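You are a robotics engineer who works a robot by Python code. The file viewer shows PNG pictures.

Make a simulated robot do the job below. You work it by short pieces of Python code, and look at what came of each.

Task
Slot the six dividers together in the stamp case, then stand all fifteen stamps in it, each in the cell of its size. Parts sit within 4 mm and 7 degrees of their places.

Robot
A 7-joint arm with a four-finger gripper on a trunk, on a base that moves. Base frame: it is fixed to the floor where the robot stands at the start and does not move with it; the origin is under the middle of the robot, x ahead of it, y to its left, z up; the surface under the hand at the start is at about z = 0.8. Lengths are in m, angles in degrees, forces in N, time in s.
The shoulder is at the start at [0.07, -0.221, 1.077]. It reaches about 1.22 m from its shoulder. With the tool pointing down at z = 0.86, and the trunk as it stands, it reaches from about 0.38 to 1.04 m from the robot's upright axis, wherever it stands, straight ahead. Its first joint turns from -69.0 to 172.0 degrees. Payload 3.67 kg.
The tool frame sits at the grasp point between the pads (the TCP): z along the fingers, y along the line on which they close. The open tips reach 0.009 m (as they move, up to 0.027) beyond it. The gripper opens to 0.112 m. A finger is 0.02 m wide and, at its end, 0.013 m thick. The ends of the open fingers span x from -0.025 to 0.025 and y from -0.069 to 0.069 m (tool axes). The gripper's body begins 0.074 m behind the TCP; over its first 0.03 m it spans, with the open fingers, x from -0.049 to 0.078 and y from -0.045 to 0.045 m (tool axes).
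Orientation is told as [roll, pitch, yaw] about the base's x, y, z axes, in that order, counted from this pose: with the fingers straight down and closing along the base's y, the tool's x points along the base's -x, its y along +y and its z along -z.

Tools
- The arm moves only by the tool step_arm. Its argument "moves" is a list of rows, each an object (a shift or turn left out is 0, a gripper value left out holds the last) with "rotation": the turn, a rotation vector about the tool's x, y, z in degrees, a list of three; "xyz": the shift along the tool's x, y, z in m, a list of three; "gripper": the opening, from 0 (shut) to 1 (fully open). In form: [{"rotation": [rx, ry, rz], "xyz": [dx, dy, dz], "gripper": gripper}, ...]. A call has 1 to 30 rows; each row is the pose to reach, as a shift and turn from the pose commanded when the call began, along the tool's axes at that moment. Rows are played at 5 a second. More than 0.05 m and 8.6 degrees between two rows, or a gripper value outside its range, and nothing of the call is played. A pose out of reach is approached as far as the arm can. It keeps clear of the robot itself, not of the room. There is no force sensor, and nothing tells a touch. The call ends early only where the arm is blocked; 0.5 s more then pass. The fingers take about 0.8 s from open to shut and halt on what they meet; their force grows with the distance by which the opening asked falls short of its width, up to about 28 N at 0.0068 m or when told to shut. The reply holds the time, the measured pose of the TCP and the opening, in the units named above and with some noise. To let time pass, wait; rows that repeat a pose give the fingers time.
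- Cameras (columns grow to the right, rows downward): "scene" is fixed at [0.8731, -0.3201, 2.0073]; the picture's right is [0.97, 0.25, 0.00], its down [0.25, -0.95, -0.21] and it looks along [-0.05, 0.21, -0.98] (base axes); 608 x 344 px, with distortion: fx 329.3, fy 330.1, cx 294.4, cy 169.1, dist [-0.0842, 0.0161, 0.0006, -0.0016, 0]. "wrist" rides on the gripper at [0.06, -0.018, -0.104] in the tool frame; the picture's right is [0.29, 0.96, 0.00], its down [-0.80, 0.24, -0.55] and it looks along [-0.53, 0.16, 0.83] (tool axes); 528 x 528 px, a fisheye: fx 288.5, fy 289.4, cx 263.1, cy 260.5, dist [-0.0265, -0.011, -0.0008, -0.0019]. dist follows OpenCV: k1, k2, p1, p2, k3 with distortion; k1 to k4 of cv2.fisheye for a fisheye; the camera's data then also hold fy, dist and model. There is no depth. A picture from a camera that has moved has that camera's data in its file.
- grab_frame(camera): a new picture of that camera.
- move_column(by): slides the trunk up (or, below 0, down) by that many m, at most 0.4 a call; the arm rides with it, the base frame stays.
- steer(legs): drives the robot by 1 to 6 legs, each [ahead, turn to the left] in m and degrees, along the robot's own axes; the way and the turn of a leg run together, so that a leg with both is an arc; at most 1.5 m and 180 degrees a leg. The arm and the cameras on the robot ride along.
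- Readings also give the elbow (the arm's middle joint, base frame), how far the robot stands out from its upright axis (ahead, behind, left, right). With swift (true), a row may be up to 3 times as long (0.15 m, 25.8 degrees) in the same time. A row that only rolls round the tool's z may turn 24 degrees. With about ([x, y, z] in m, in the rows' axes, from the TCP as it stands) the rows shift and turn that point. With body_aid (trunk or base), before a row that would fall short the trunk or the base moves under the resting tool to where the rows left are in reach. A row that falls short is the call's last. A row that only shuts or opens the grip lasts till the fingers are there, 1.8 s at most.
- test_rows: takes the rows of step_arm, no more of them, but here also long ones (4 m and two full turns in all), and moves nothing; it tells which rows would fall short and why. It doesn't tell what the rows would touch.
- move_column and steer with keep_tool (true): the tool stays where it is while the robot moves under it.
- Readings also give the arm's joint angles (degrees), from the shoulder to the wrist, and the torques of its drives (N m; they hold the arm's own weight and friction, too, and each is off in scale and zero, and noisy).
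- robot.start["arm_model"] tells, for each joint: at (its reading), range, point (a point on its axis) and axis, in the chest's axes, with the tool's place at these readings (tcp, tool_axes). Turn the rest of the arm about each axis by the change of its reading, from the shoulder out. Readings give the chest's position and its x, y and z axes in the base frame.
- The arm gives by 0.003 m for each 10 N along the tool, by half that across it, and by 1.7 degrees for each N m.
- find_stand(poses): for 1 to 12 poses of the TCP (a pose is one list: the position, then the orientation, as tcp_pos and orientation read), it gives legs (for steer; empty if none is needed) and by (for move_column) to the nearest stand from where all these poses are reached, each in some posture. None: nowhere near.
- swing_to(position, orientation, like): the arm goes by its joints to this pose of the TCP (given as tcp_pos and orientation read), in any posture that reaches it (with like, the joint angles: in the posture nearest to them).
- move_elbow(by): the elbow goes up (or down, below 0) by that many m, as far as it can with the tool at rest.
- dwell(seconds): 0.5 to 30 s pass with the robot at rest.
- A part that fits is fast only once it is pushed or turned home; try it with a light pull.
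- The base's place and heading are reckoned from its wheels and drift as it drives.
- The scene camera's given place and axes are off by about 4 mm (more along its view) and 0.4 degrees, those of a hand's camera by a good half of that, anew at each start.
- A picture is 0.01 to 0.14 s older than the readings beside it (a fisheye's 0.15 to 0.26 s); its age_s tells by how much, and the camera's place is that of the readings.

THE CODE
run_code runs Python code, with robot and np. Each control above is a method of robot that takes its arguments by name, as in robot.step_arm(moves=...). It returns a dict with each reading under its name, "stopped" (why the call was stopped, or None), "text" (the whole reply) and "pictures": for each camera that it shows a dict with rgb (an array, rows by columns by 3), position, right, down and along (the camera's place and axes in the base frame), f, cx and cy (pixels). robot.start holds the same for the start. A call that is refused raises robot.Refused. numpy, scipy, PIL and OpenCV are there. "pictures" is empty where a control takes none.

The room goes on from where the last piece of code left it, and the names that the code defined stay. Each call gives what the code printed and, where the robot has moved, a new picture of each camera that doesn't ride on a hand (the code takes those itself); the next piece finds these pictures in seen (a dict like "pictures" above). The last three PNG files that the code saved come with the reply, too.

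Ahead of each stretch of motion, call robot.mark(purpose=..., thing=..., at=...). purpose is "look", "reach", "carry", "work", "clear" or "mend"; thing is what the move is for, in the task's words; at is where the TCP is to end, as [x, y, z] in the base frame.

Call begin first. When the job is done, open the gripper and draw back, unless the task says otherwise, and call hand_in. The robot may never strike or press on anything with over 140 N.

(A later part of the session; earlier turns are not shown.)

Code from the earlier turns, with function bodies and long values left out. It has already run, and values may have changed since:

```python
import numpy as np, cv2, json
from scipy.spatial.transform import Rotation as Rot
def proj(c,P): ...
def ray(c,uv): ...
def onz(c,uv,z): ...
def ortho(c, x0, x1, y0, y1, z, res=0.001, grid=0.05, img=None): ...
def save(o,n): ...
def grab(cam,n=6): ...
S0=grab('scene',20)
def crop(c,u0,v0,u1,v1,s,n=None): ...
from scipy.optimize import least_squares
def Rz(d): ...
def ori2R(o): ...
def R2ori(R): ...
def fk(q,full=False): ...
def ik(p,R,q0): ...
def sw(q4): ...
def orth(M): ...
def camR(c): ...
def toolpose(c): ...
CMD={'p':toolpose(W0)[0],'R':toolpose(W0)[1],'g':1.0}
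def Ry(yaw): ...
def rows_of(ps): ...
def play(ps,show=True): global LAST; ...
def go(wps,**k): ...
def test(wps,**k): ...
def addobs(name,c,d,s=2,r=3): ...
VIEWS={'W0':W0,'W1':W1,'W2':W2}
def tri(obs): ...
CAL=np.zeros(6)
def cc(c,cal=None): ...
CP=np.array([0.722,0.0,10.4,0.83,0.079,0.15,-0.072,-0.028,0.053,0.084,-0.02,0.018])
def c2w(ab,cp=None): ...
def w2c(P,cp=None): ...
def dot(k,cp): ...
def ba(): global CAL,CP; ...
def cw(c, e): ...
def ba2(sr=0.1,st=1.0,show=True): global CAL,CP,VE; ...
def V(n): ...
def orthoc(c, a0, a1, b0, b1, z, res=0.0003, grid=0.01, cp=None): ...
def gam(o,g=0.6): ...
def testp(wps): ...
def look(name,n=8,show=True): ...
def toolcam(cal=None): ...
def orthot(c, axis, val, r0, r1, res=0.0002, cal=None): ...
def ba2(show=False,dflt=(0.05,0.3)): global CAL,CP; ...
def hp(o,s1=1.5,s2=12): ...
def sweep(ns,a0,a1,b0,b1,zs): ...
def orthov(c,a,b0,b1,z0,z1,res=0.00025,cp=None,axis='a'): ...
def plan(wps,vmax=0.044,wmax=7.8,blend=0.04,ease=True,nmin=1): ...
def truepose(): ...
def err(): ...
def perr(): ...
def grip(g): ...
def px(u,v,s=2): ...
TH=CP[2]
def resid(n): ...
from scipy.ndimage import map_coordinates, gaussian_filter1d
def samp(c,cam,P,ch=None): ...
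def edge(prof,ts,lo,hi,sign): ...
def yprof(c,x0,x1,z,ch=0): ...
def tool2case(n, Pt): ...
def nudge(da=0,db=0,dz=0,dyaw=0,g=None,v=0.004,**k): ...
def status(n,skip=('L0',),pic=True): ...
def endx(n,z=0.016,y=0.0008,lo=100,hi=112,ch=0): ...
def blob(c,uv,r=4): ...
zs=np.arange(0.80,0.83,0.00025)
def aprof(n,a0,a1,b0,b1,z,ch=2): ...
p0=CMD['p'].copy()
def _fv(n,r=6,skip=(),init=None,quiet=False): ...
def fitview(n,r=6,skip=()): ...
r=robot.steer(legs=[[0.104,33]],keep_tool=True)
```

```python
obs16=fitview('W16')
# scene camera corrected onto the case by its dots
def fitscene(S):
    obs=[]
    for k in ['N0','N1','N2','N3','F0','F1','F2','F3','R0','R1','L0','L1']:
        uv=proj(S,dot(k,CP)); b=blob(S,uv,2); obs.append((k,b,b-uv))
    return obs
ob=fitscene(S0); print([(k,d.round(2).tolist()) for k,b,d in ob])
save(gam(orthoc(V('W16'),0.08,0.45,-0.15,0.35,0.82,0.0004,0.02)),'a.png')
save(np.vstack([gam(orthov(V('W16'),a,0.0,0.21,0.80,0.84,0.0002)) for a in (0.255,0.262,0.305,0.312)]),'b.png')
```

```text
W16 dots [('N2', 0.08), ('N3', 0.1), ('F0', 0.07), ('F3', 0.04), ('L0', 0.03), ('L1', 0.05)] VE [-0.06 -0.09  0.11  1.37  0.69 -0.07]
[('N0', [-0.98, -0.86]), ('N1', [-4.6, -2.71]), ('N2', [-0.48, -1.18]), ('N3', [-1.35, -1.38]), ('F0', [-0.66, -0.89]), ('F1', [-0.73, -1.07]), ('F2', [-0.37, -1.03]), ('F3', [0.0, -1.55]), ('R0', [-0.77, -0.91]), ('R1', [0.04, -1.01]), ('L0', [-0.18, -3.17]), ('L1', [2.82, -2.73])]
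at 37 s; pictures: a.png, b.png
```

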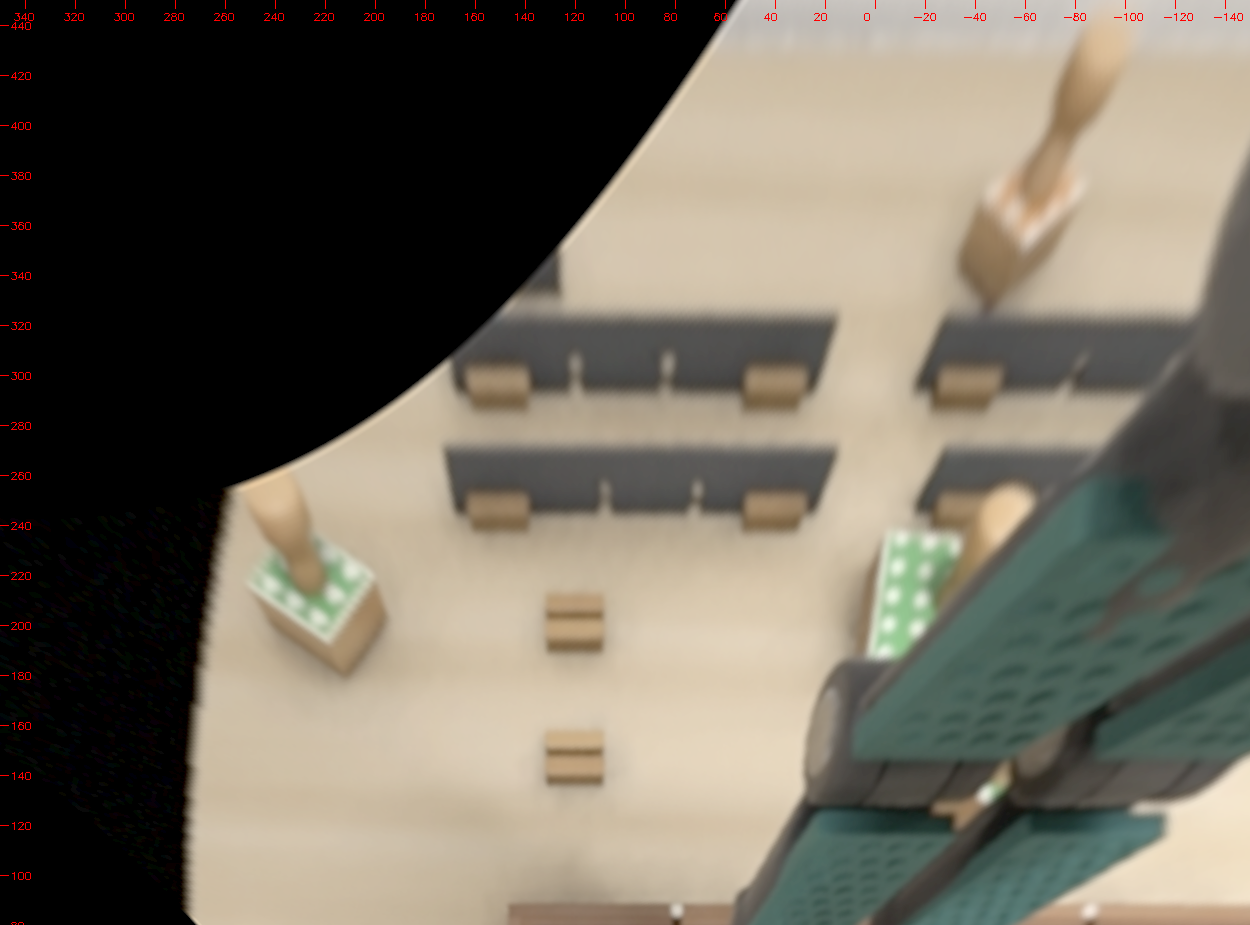

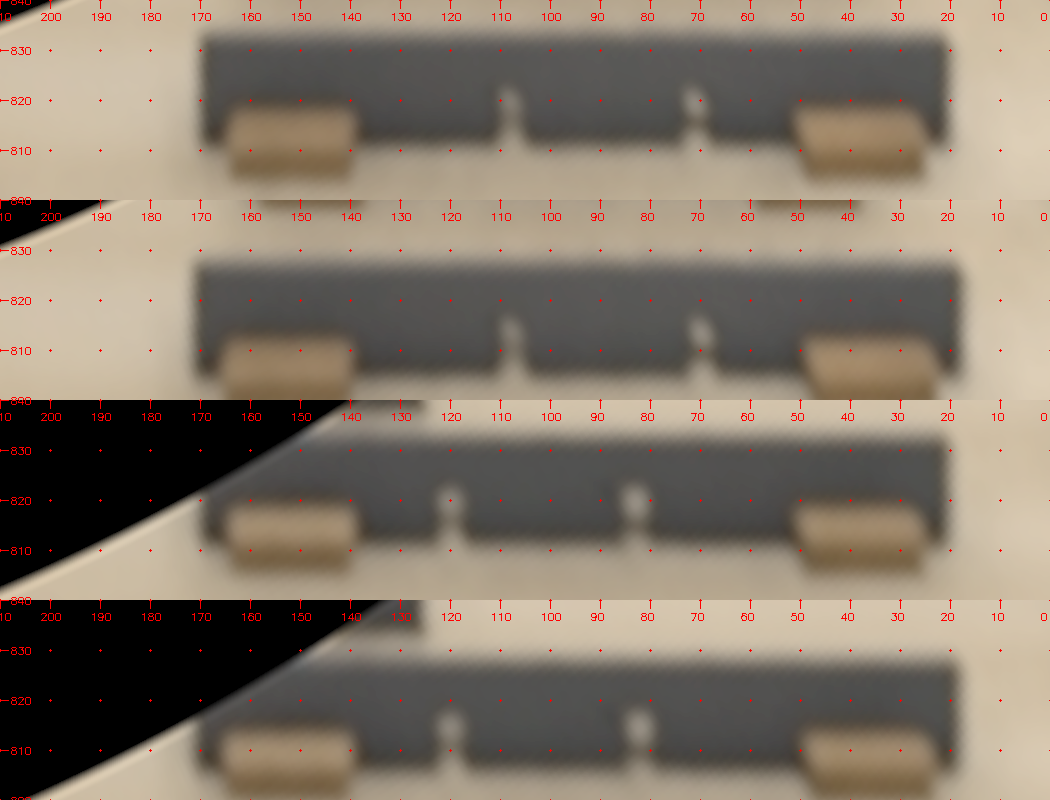

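```python
def pictool(n):
    # tool pose as the picture's fit has it
    t=toolcam(); v=V(n); R=camR(v)@camR(t).T; return v['position']-R@t['position'],R
def picerr(n):
    p,R=pictool(n); cp,cR=VIEWS[n]['cmd']; return ((p-cp)@Rz(CP[2])*1000).round(2),np.degrees(Rot.from_matrix(R@cR.T).as_rotvec()@Rz(CP[2])).round(2)
for n in ('W4','W5','W7','W8','W9','W10','W11','W14','W15','W16'): print(n,*picerr(n))
p,R=pictool('W16'); CMD['p'],CMD['R']=p,R
tg=c2w([0.346,0.305,0.915])
test([(c2w([0.17,0.18,0.95]),TH-90,0.45),(tg,TH-90,0.45)])
go([(c2w([0.2,0.2,0.95]),TH-90,0.45),(tg,TH-90,0.45)])
robot.dwell(seconds=0.5)
look('W17'); perr()
save(gam(orthoc(V('W17'),0.31,0.38,0.11,0.43,0.831,0.00025)),'a.png')
```

```text
W4 [ 0.87 -0.61 -0.67] [-0.16  0.19  0.07]
W5 [ 1.17 -0.48  0.78] [0.01 0.03 0.08]
W7 [0.04 0.29 0.82] [ 0.11 -0.07  0.07]
W8 [ 0.81 -0.53  0.59] [ 0.1  -0.05 -0.01]
W9 [ 0.61 -0.31  0.38] [ 0.09 -0.08 -0.1 ]
W10 [ 1.38 -0.46  0.7 ] [ 0.06 -0.01 -0.13]
W11 [ 1.31 -0.05  0.07] [ 0.05  0.   -0.14]
W14 [ 1.21 -0.4   0.52] [ 0.14 -0.06 -0.22]
W15 [ 1.38 -0.27 -0.62] [ 0.28 -0.19  0.05]
W16 [-0.35  1.   -0.82] [ 0.09 -0.16  0.19]
every row is in reach
t 39.8 cmd [1.0149 0.3599 0.915 ] [  0.     0.   -79.89] meas [1.0122, 0.3605, 0.9133] [-0.1, -0.2, -79.9] w 0.051 q [125.1, -1.3, -2.0, 65.5, 2.5, -59.7, 111.6] tq [44.2, -0.24, -2.12, -12.68, 0.04, 0.03, -0.19]
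W17 tool [1.0127 0.3599 0.9123] [ -0.04  -0.21 -80.08]
true-cmd (case axes) mm [-2.22  0.43 -2.69] deg [-0.21  0.04 -0.19]
at 40 s; pictures: scene, w.png, a.png
```

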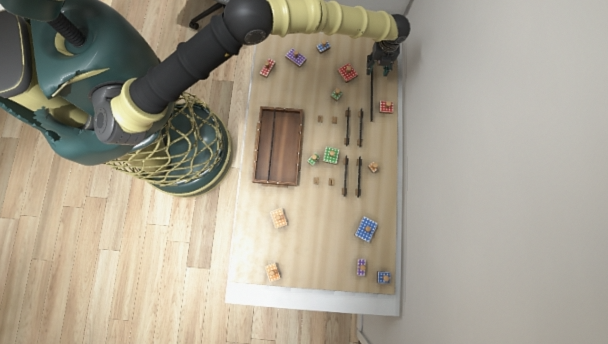

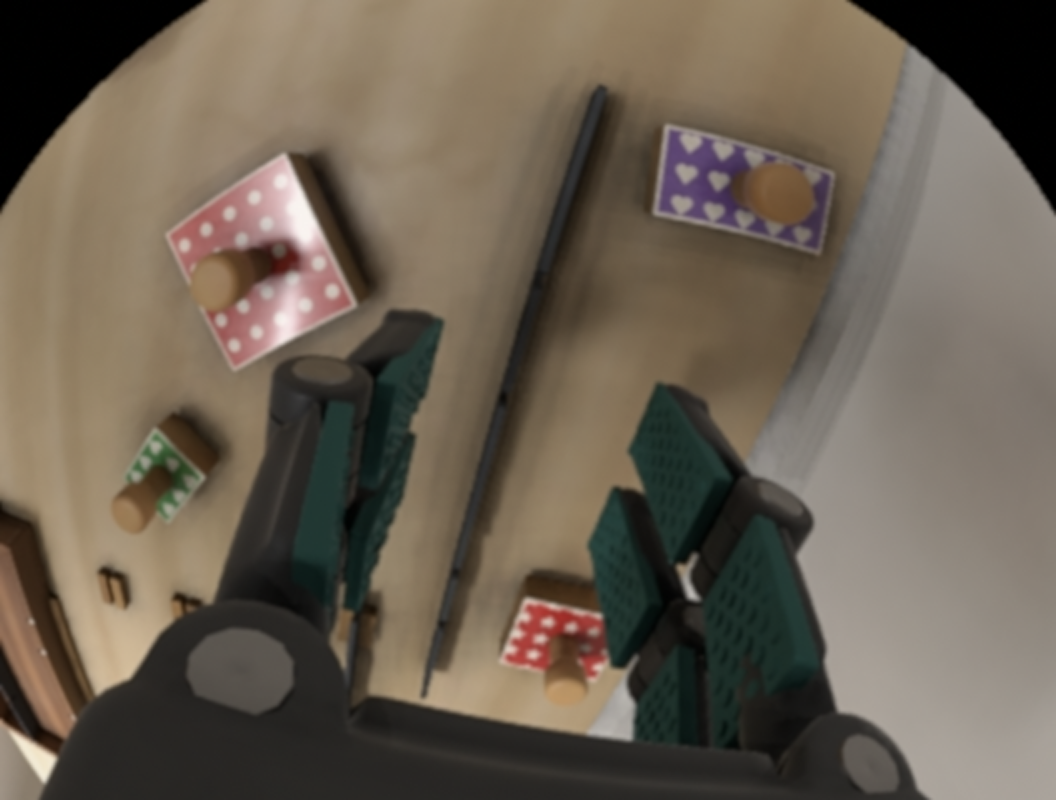

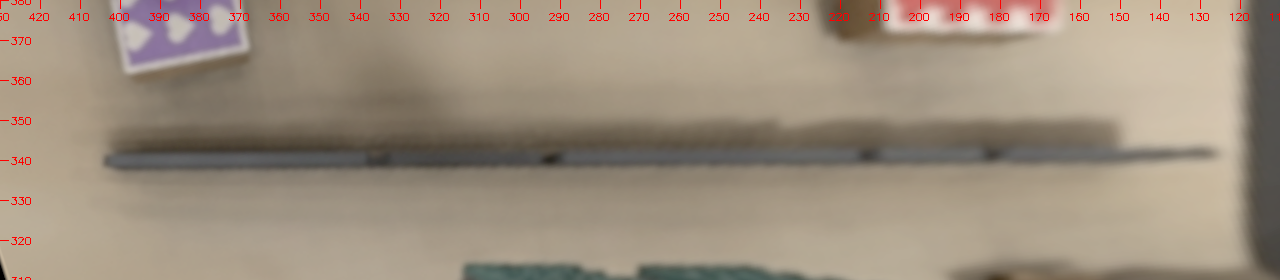

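```python
tg=CMD['p']+Rz(TH)@np.array([-3.75,-7.3,-67])/1000
R=Rz(0.5)@CMD['R']
go([(tg+[0,0,0.03],R,0.22,0.03),(tg,R,0.18,0.02)])
look('W18',show=False); perr()
save(np.hstack([gam(orthot(VIEWS[n],'z',0.0154,(-0.11,0.12),(-0.03,0.03),0.0002,CAL),0.5) for n in ('W5','W18')]),'b.png')
```

```text
t 42.1 cmd [1.0125 0.352  0.848 ] [  0.     0.   -79.39] meas [1.0093, 0.3519, 0.8477] [-0.2, -0.3, -79.4] w 0.0199 q [121.8, -1.1, -2.3, 67.6, 2.9, -54.5, 110.4] tq [45.04, -0.62, -1.64, -12.09, -0.03, -0.01, 0.02]
W18 tool [1.0108 0.3519 0.8471] [ -0.24  -0.21 -79.51]
true-cmd (case axes) mm [-1.76  0.21 -0.86] deg [-0.21  0.24 -0.13]
at 42 s; pictures: scene, b.png
```

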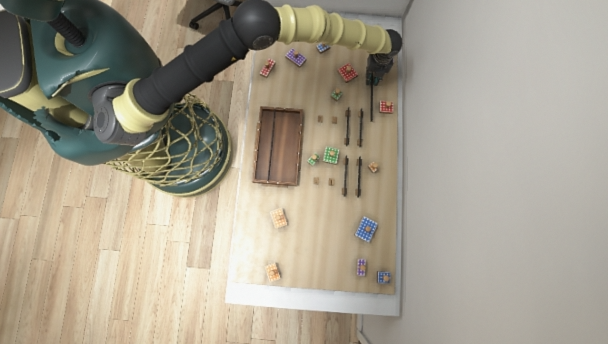

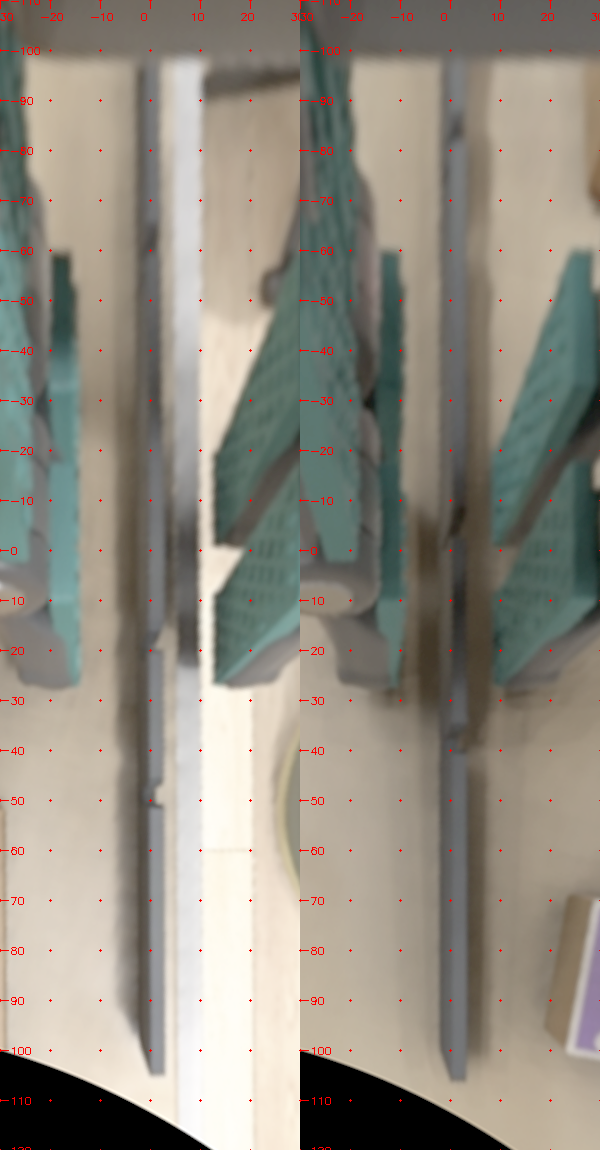

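```python
p1=CMD['p']+Rz(TH)@np.array([1.1,0,0])/1000
play([(p1,CMD['R'].copy(),0.13),(p1,CMD['R'].copy(),0.0)])
look('W19',show=False)
save(np.hstack([gam(orthot(VIEWS[n],'z',0.0154,(-0.11,0.12),(-0.03,0.03),0.0002,CAL),0.5) for n in ('W6','W18','W19')]),'b.png')
tg=c2w([0.0125,-0.0328,0.878])
wps=[(p1+[0,0,0.05],None,0,0.03),(c2w([0.19,0.14,0.93]),TH,0),(tg+[0,0,0.035],TH+90,0),(tg,TH+90,0,0.015)]
test(wps,wmax=8.2,blend=0.02)
```

```text
t 42.8 cmd [1.0136 0.3522 0.848 ] [  0.     0.   -79.39] meas [1.0102, 0.3518, 0.8473] [-0.2, -0.3, -79.4] w 0.0032 q [121.7, -0.9, -2.3, 67.3, 2.9, -54.6, 110.3] tq [44.06, -0.36, -1.71, -12.36, -0.03, -0.04, 0.04]
W19 tool [1.0109 0.3517 0.847 ] [ -0.25  -0.16 -79.41]
every row is in reach
at 43 s; pictures: scene, b.png
```

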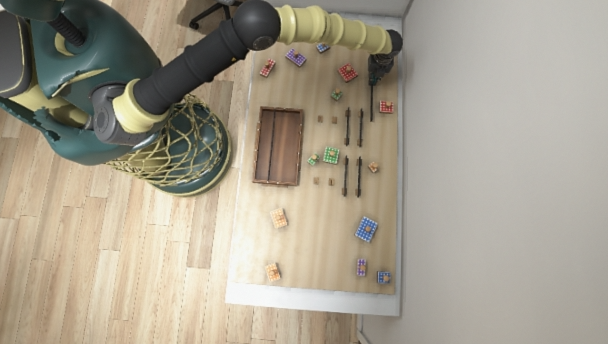

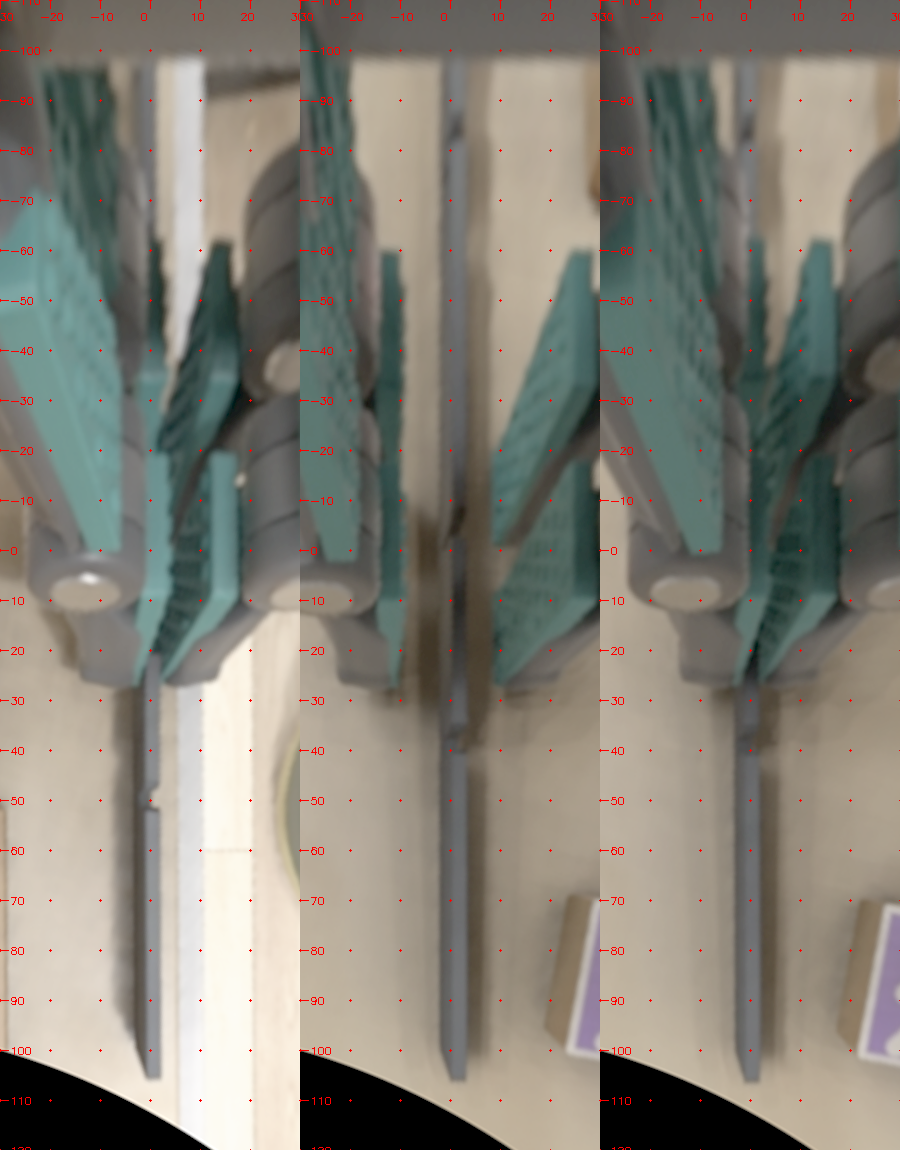

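```python
tg=c2w([0.0129,-0.0328,0.877])
robot.mark(purpose='carry',thing='second long divider to its grooves in the stamp case',at=c2w([0.0129,-0.0328,0.85]).tolist())
wps=[(p1+[0,0,0.05],None,0,0.03),(c2w([0.19,0.14,0.93]),TH,0),(tg+[0,0,0.035],TH+90.2,0),(tg,TH+90.2,0,0.015)]
go(wps,wmax=8.2,blend=0.02)
robot.dwell(seconds=0.5)
look('W20'); fitview('W20',skip=('R1',)); print(picerr('W20'))
def measure_held(n,xb,z=0.0154):
    for x0,x1 in xb:
        ys,p=yprof(VIEWS[n],x0,x1,z); y2,p2=yprof(VIEWS[n],x0,x1,z+0.02); y3,p3=yprof(VIEWS[n],x0,x1,z,2)
        print(n,x0,'top far edge %.2f'%edge(p,ys,0.5,3,1),'top near edge %.2f'%edge(p3,ys,-2,-0.3,1),'bottom near edge %.2f'%edge(p2,ys,-3,1,-1))
with np.errstate(all='ignore'):
    for n in ('W19','W20'): measure_held(n,((-0.096,-0.088),(-0.078,-0.07),(0.045,0.06),(0.06,0.075),(0.075,0.088)))
save(np.hstack([gam(orthot(VIEWS[n],'z',0.0154,(-0.11,0.12),(-0.015,0.015),0.0002,CAL),0.5) for n in ('W7','W19','W20')]),'b.png')
```

```text
t 49.1 cmd [ 0.7457 -0.0308  0.877 ] [  0.     0.   100.31] meas [0.744, -0.0321, 0.8768] [0.1, 0.1, 100.1] w 0.0032 q [164.6, 48.2, -2.5, 131.9, -68.4, -49.6, -28.2] tq [18.44, -37.06, 14.66, -4.07, 0.03, -0.02, 0.03]
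W20 tool [ 0.7448 -0.033   0.8757] [ -0.06   0.2  100.18]
W20 dots [('N0', 0.03), ('N1', 0.11), ('N3', 0.79), ('F2', 0.06), ('R0', 0.05)] VE [-0.05  0.07  0.11  1.58  2.12  1.05]
(array([ 0.31, -0.26, -0.29]), array([-0.24,  0.02, -0.03]))
W19 -0.096 top far edge 2.33 top near edge -1.73 bottom near edge nan
W19 -0.078 top far edge 1.96 top near edge -2.55 bottom near edge 2.35
W19 0.045 top far edge 5.82 top near edge -1.15 bottom near edge -1.13
W19 0.06 top far edge 5.88 top near edge -1.06 bottom near edge -1.08
W19 0.075 top far edge 6.05 top near edge -1.04 bottom near edge -1.05
W20 -0.096 top far edge 1.55 top near edge -1.85 bottom near edge nan
W20 -0.078 top far edge 1.40 top near edge -2.15 bottom near edge 2.16
W20 0.045 top far edge 1.89 top near edge -0.69 bottom near edge -1.17
W20 0.06 top far edge 1.96 top near edge -0.69 bottom near edge -1.11
W20 0.075 top far edge 2.04 top near edge -0.63 bottom near edge -1.06
at 50 s; pictures: scene, w.png, b.png
```

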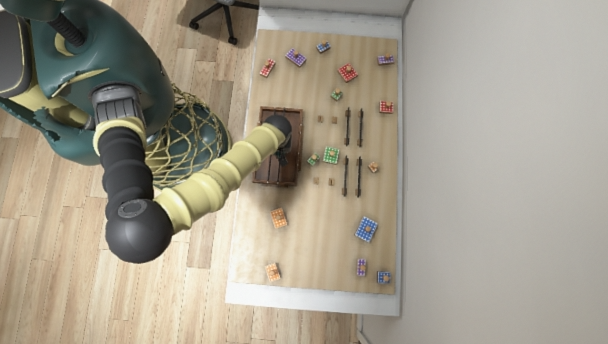

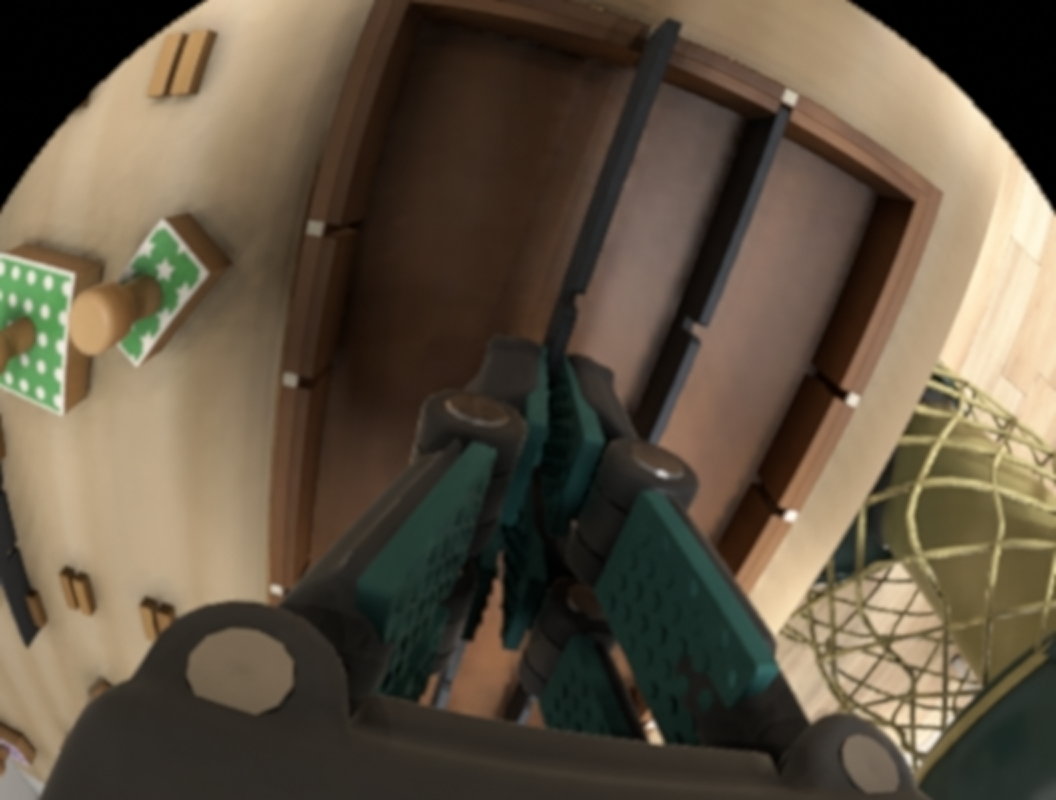

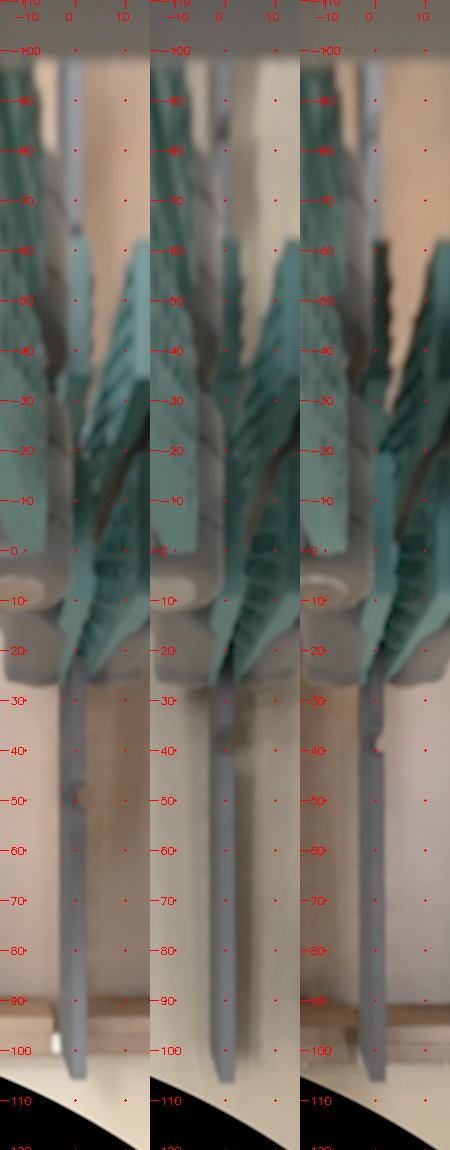

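```python
import inspect
def dotok(c,b,rr):
    u,v=np.round(b).astype(int); val=c['rgb'][v,u].astype(float)
    ring=c['rgb'][max(v-rr-1,0):v+rr+2,max(u-rr-1,0):u+rr+2].min(2)
    return val.min()>70 and val.min()>1.25*np.percentile(ring,50) and val.min()/val.max()>0.76
def _fv(n,r=6,skip=(),init=None,quiet=False):
    c=VIEWS[n]; VE[n]=np.zeros(6) if init is None else np.array(init,float); obs=[]
    for k in ['N0','N1','N2','N3','F0','F1','F2','F3','R0','R1','L0','L1']:
        if k in skip: continue
        v=V(n); P=dot(k,CP); uv=proj(v,P)
        if not(5<uv[0]<523 and 5<uv[1]<523) or np.hypot(uv[0]-263,uv[1]-260)>292: continue
        sz=max(np.linalg.norm(proj(v,P+d)-uv) for d in ([.005,0,0],[0,.005,0])); rr=int(np.clip(round(sz*0.5+1.5),3,7))
        if init is None:
            u0,v0=np.round(uv).astype(int); g=cv2.GaussianBlur(c['rgb'].min(2).astype(np.float32),(0,0),sz/4)-cv2.GaussianBlur(c['rgb'].min(2).astype(np.float32),(0,0),sz/1.5)
            va,ua=max(v0-r,0),max(u0-r,0); sub=g[va:v0+r+1,ua:u0+r+1]; j=np.unravel_index(sub.argmax(),sub.shape); st=np.array([ua+j[1],va+j[0]],float)
        else: st=uv
        b=blob(c,st,rr)
        if np.linalg.norm(b-uv)<(r+1 if init is None else 1.0) and dotok(c,b,rr): obs.append((k,b))
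    if not obs: print(n,'no dots'); return obs
    c0=cc(c)
    def f(e): 
        v=cw(c0,e); return np.r_[np.ravel([(proj(v,dot(k,CP))-b)/0.1 for k,b in obs]),e[:3]/0.12,e[3:]/1.5]
    s=least_squares(f,VE[n],loss='soft_l1',f_scale=1.5); s=least_squares(f,s.x,loss='cauchy',f_scale=2.5); VE[n]=s.x
    if not quiet: print(n,'dots',[(k,float(round(np.linalg.norm(x)*0.1,2))) for (k,b),x in zip(obs,s.fun[:-6].reshape(-1,2))],'VE',s.x.round(2))
    return obs
fitview('W20',skip=('R1','N3'))
HELD=np.array([[0.1063,0.0009,0.0348],[0,0.00035,0.0348],[-0.171,-0.00055,0.0348]])
print((tool2case('W20',HELD)*1000).round(2),CP[11]*1000)
```

```text
W20 dots [('N0', 0.06), ('N1', 0.07), ('F0', 0.05), ('F1', 0.1), ('F2', 0.22), ('R0', 0.06)] VE [0.13 0.18 0.03 1.81 1.47 0.79]
[[  12.63 -139.68  841.94]
 [  12.86  -33.38  841.87]
 [  13.24  137.62  841.77]] 12.485881855730094
at 50 s; pictures: none, as the robot has not moved
```

```python
nudge(-0.38,1.05,-3.7,0.13,v=0.002)
robot.dwell(seconds=0.5)
status('W21',skip=('R1','N3','F2'))
```

```text
t 50.6 cmd [ 0.7452 -0.0298  0.8733] [  0.     0.   100.44] meas [0.7413, -0.03, 0.8732] [0.1, 0.1, 100.1] w 0.0032 q [164.1, 48.0, -2.4, 132.0, -68.8, -49.1, -27.8] tq [18.1, -36.57, 14.85, -5.19, 0.0, -0.15, 0.03]
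W21 tool [ 0.7449 -0.0309  0.8726] [ -0.04   0.04 100.07]
W21 dots [('N0', 0.08), ('N1', 0.06), ('F0', 0.08), ('F1', 0.12), ('R0', 0.05)] VE [-0.01  0.19  0.11  1.26  0.8   0.61]
[[  12.23 -138.52  838.57]
 [  12.49  -32.21  838.55]
 [  12.94  138.79  838.52]]
at 51 s; pictures: scene, a.png
```

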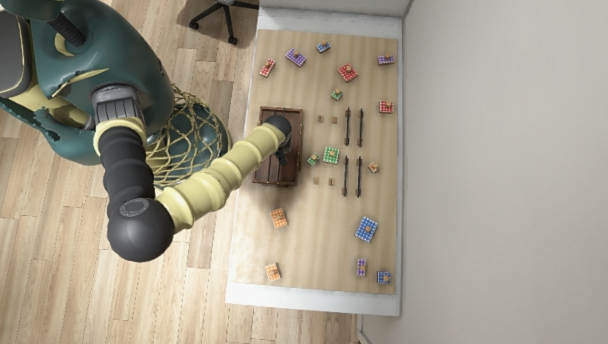

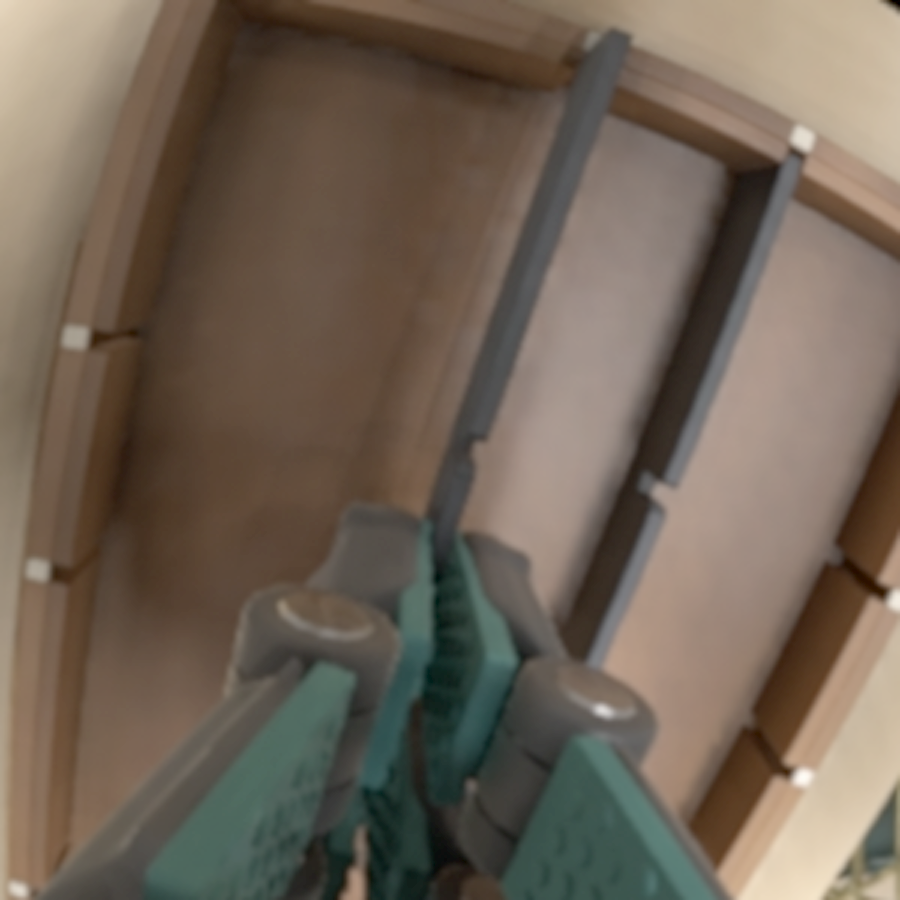

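```python
robot.mark(purpose='work',thing='second long divider: slide it home in its grooves',at=(CMD['p']-[0,0,0.023]).tolist())
nudge(0,-0.3,-5,0.15,v=0.002)
robot.dwell(seconds=0.5)
status('W22',skip=('R1','N3','F2'))
save(np.hstack([gam(orthot(VIEWS[n],'z',0.0154,(-0.11,0.12),(-0.015,0.015),0.0002,CAL),0.5) for n in ('W20','W21','W22')]),'b.png')
```

```text
t 52.4 cmd [ 0.7452 -0.0301  0.8683] [  0.     0.   100.59] meas [0.7427, -0.0312, 0.8682] [0.0, 0.2, 100.5] w 0.0032 q [163.4, 48.1, -2.5, 131.9, -69.2, -48.6, -27.9] tq [19.54, -35.6, 14.42, -5.07, -0.13, 0.18, -0.12]
W22 tool [ 0.7429 -0.0319  0.8674] [  0.05  -0.   100.47]
W22 dots [('N0', 0.06), ('N1', 0.07), ('F0', 0.05), ('F1', 0.07), ('R0', 0.03)] VE [-0.    0.15 -0.06  3.16  1.05  0.46]
[[  12.7  -139.14  833.1 ]
 [  12.54  -32.83  833.15]
 [  12.32  138.17  833.23]]
at 53 s; pictures: scene, a.png, b.png
```

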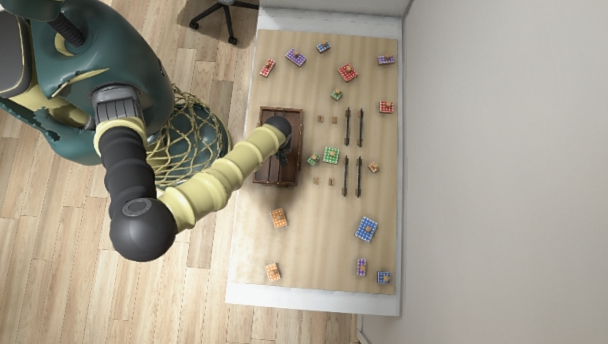

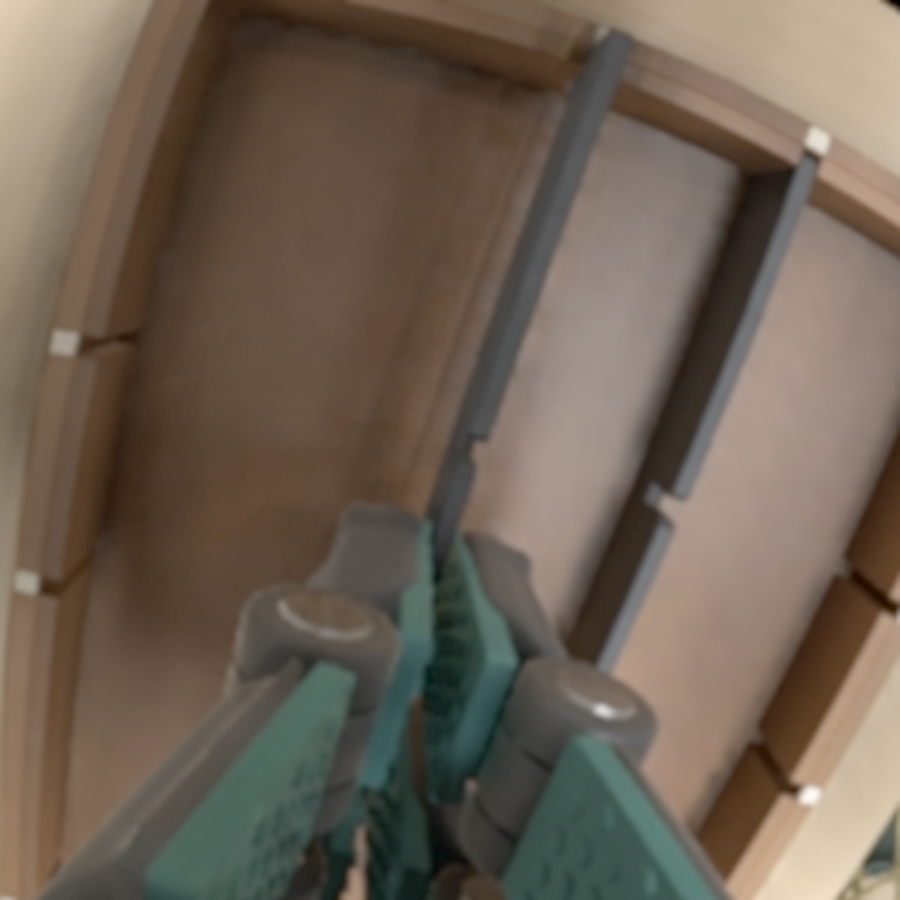

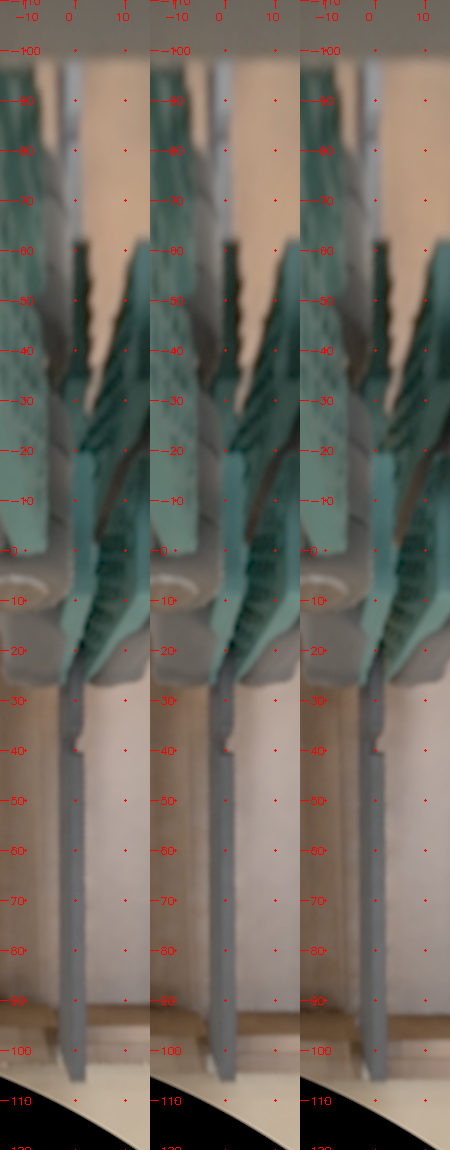

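```python
nudge(0,0.5,-20.5,0,v=0.006)
status('W23',skip=('N3','F2'))
```

```text
t 54.3 cmd [ 0.7452 -0.0296  0.8478] [  0.     0.   100.59] meas [0.7418, -0.0301, 0.8521] [-0.3, 0.0, 100.4] w 0.0032 q [161.3, 48.3, -2.4, 132.1, -71.7, -46.9, -26.1] tq [14.7, -32.04, 9.09, -1.61, 0.57, 0.12, -0.15]
W23 tool [ 0.7447 -0.0317  0.8509] [ -0.16  -0.04 100.37]
W23 dots [('N0', 0.02), ('N1', 0.02), ('F0', 0.04), ('F1', 0.04), ('R0', 0.03)] VE [ 0.01  0.09 -0.04  0.62  1.59  0.86]
[[  12.16 -138.27  816.88]
 [  12.16  -31.97  816.99]
 [  12.18  139.03  817.18]]
at 54 s; pictures: scene, a.png
```

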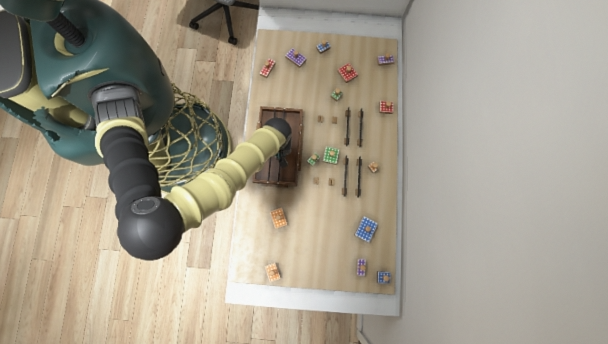

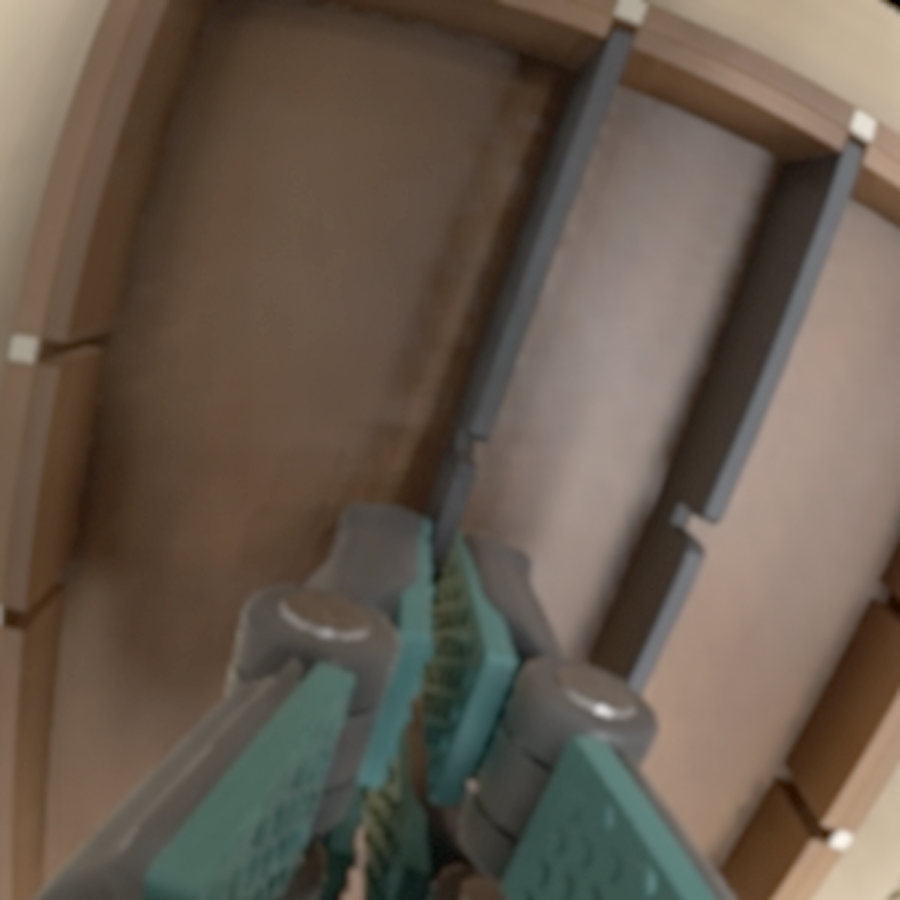

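```python
def release(g,up=0.003):
    p=CMD['p']+[0,0,up]; return play([(p,CMD['R'].copy(),CMD['g']),(p,CMD['R'].copy(),g)],show=False)
robot.mark(purpose='clear',thing='second long divider',at=(CMD['p']+[0,0,0.06]).tolist())
release(0.13,0.0035)
p0=CMD['p'].copy(); tg=c2w([0.2565,0.102,0.905])
robot.mark(purpose='reach',thing='first short divider',at=c2w([0.2565,0.1075,0.846]).tolist())
go([(p0+[0,0,0.065],None,0.2,0.03),(tg,TH+90.2,0.4)],blend=0.025)
robot.dwell(seconds=0.5)
look('W24'); perr()
save(gam(orthoc(V('W24'),0.23,0.33,-0.02,0.2,0.831,0.0002)),'a.png')
```

```text
t 58.5 cmd [0.9621 0.1444 0.905 ] [  0.     0.   100.31] meas [0.958, 0.1433, 0.907] [0.1, 0.1, 100.4] w 0.0444 q [135.7, 36.7, 22.6, 94.4, -51.1, -58.6, -42.9] tq [34.53, -20.87, 16.24, -8.07, -0.14, -0.03, 0.05]
W24 tool [0.9606 0.1436 0.9043] [ -0.02   0.11 100.49]
true-cmd (case axes) mm [-1.7  -0.47 -0.72] deg [-0.11 -0.02  0.18]
at 59 s; pictures: scene, w.png, a.png
```

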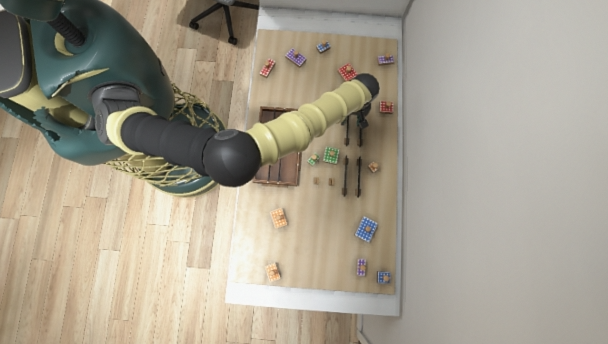

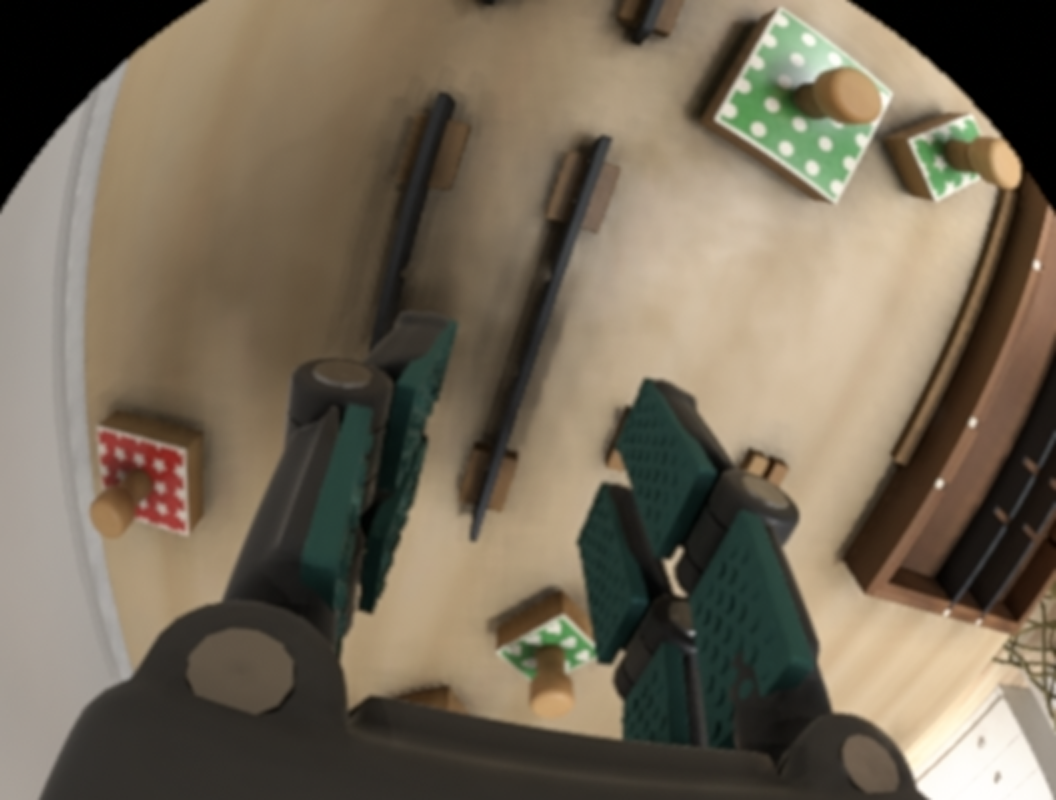

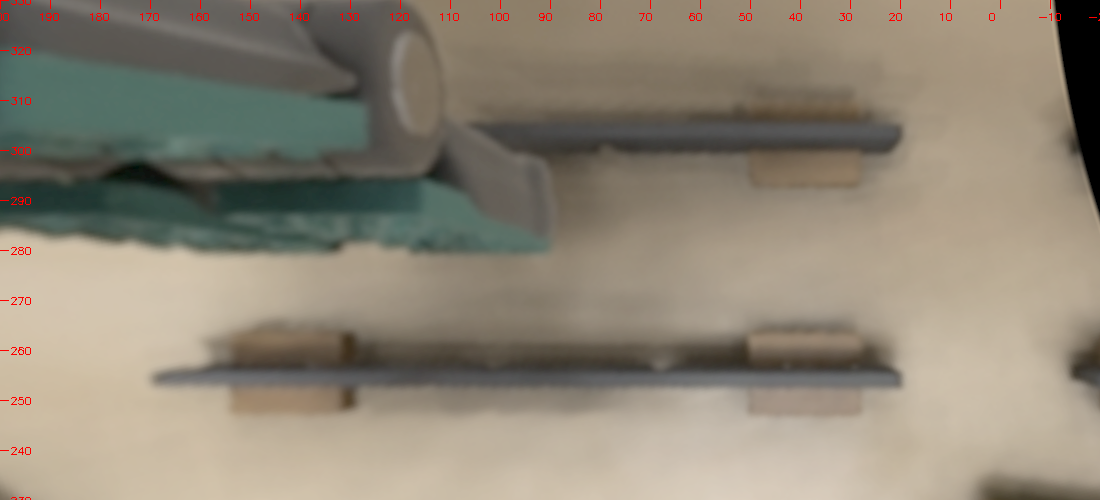

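```python
tg=CMD['p']+Rz(TH)@np.array([-0.1,5.6,-58.6])/1000
R=Rz(-0.15)@CMD['R']
go([(tg+[0,0,0.025],R,0.2,0.03),(tg,R,0.16,0.02)])
look('W25',show=False); perr()
save(np.hstack([gam(orthot(VIEWS[n],'z',0.0154,(-0.11,0.12),(-0.03,0.03),0.0002,CAL),0.5) for n in ('W25',)]),'b.png')
```

```text
t 60.6 cmd [0.9611 0.1499 0.8464] [  0.     0.   100.16] meas [0.9569, 0.1498, 0.8467] [0.1, -0.1, 100.2] w 0.0184 q [131.4, 35.5, 21.5, 94.5, -52.1, -53.3, -41.8] tq [35.74, -19.85, 15.23, -7.09, -0.07, 0.14, 0.05]
W25 tool [0.9591 0.1479 0.8465] [ -0.04   0.06 100.21]
true-cmd (case axes) mm [-2.25 -1.65  0.13] deg [-0.06 -0.04  0.05]
at 61 s; pictures: scene, b.png
```

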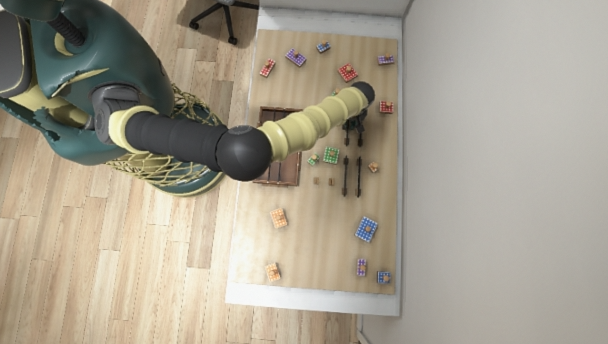

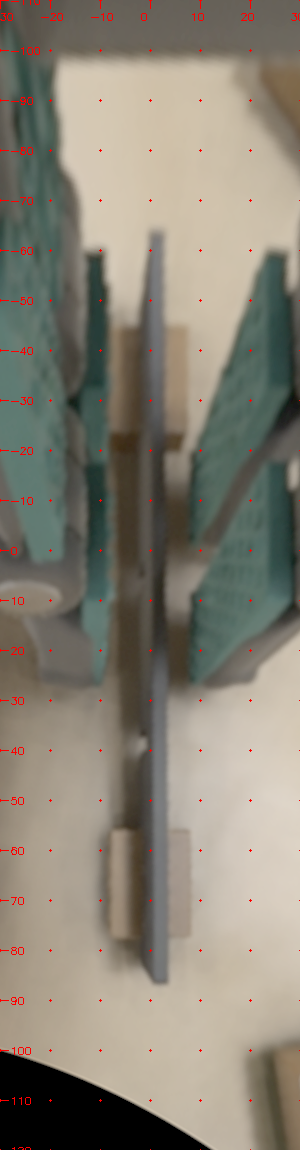

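```python
p1=CMD['p']+Rz(TH)@np.array([-1.2,0.9,0])/1000
play([(p1,CMD['R'].copy(),0.12),(p1,CMD['R'].copy(),0.0)])
look('W26',show=False)
tg=c2w([0.0125,0.0824-0.0004,0.877])
robot.mark(purpose='carry',thing='first short divider to its slots in the stamp case',at=c2w([0.0125,0.082,0.85]).tolist())
go([(p1+[0,0,0.018],None,0,0.012),(p1+[0,0,0.055],None,0,0.03),(tg+[0,0,0.03],TH+0.25,0),(tg,TH+0.25,0,0.015)],wmax=8.2,blend=0.02)
robot.dwell(seconds=0.5)
look('W27'); fitview('W27'); print(picerr('W27'))
with np.errstate(all='ignore'):
    for n in ('W26','W27'): measure_held(n,((0.028,0.034),(0.043,0.055),(0.055,0.065),(0.065,0.075)),z=0.0148)
save(np.hstack([gam(orthot(VIEWS[n],'z',0.0148,(-0.11,0.12),(-0.03,0.03),0.0002,CAL),0.5) for n in ('W26','W27')]),'b.png')
```

```text
t 61.3 cmd [0.9597 0.1506 0.8464] [  0.     0.   100.16] meas [0.9565, 0.1497, 0.8454] [0.1, -0.1, 100.2] w 0.0028 q [131.5, 35.5, 21.5, 94.6, -52.0, -53.4, -41.7] tq [34.69, -18.47, 16.66, -8.24, 0.06, -0.12, 0.03]
W26 tool [0.9585 0.1487 0.8459] [  0.16   0.07 100.15]
t 65.6 cmd [0.7254 0.0822 0.877 ] [-0.    0.   10.36] meas [0.722, 0.0816, 0.8773] [0.1, -0.1, 10.5] w 0.0028 q [154.6, 16.5, -1.0, 130.1, -33.1, -27.0, 44.4] tq [24.65, -12.93, 3.7, -6.21, -0.1, 0.0, -0.1]
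W27 tool [0.7244 0.0811 0.8766] [ 0.05 -0.01 10.59]
W27 dots [('N1', 0.18), ('N2', 0.23), ('F0', 0.17), ('F1', 0.05), ('L0', 0.17), ('L1', 0.06)] VE [-0.   -0.02 -0.14  1.35  1.15  0.35]
(array([ 0.43, -0.16, -0.01]), array([ 0.04, -0.02,  0.09]))
W26 0.028 top far edge 1.91 top near edge -0.95 bottom near edge -1.51
W26 0.043 top far edge 1.99 top near edge -0.95 bottom near edge -5.80
W26 0.055 top far edge 2.02 top near edge -0.91 bottom near edge -4.56
W26 0.065 top far edge 2.14 top near edge -0.84 bottom near edge -4.35
W27 0.028 top far edge 1.92 top near edge -1.12 bottom near edge -1.35
W27 0.043 top far edge 2.02 top near edge -1.07 bottom near edge -1.24
W27 0.055 top far edge 1.99 top near edge -1.03 bottom near edge -1.19
W27 0.065 top far edge 2.12 top near edge -0.99 bottom near edge -1.16
at 66 s; pictures: scene, w.png, b.png
```

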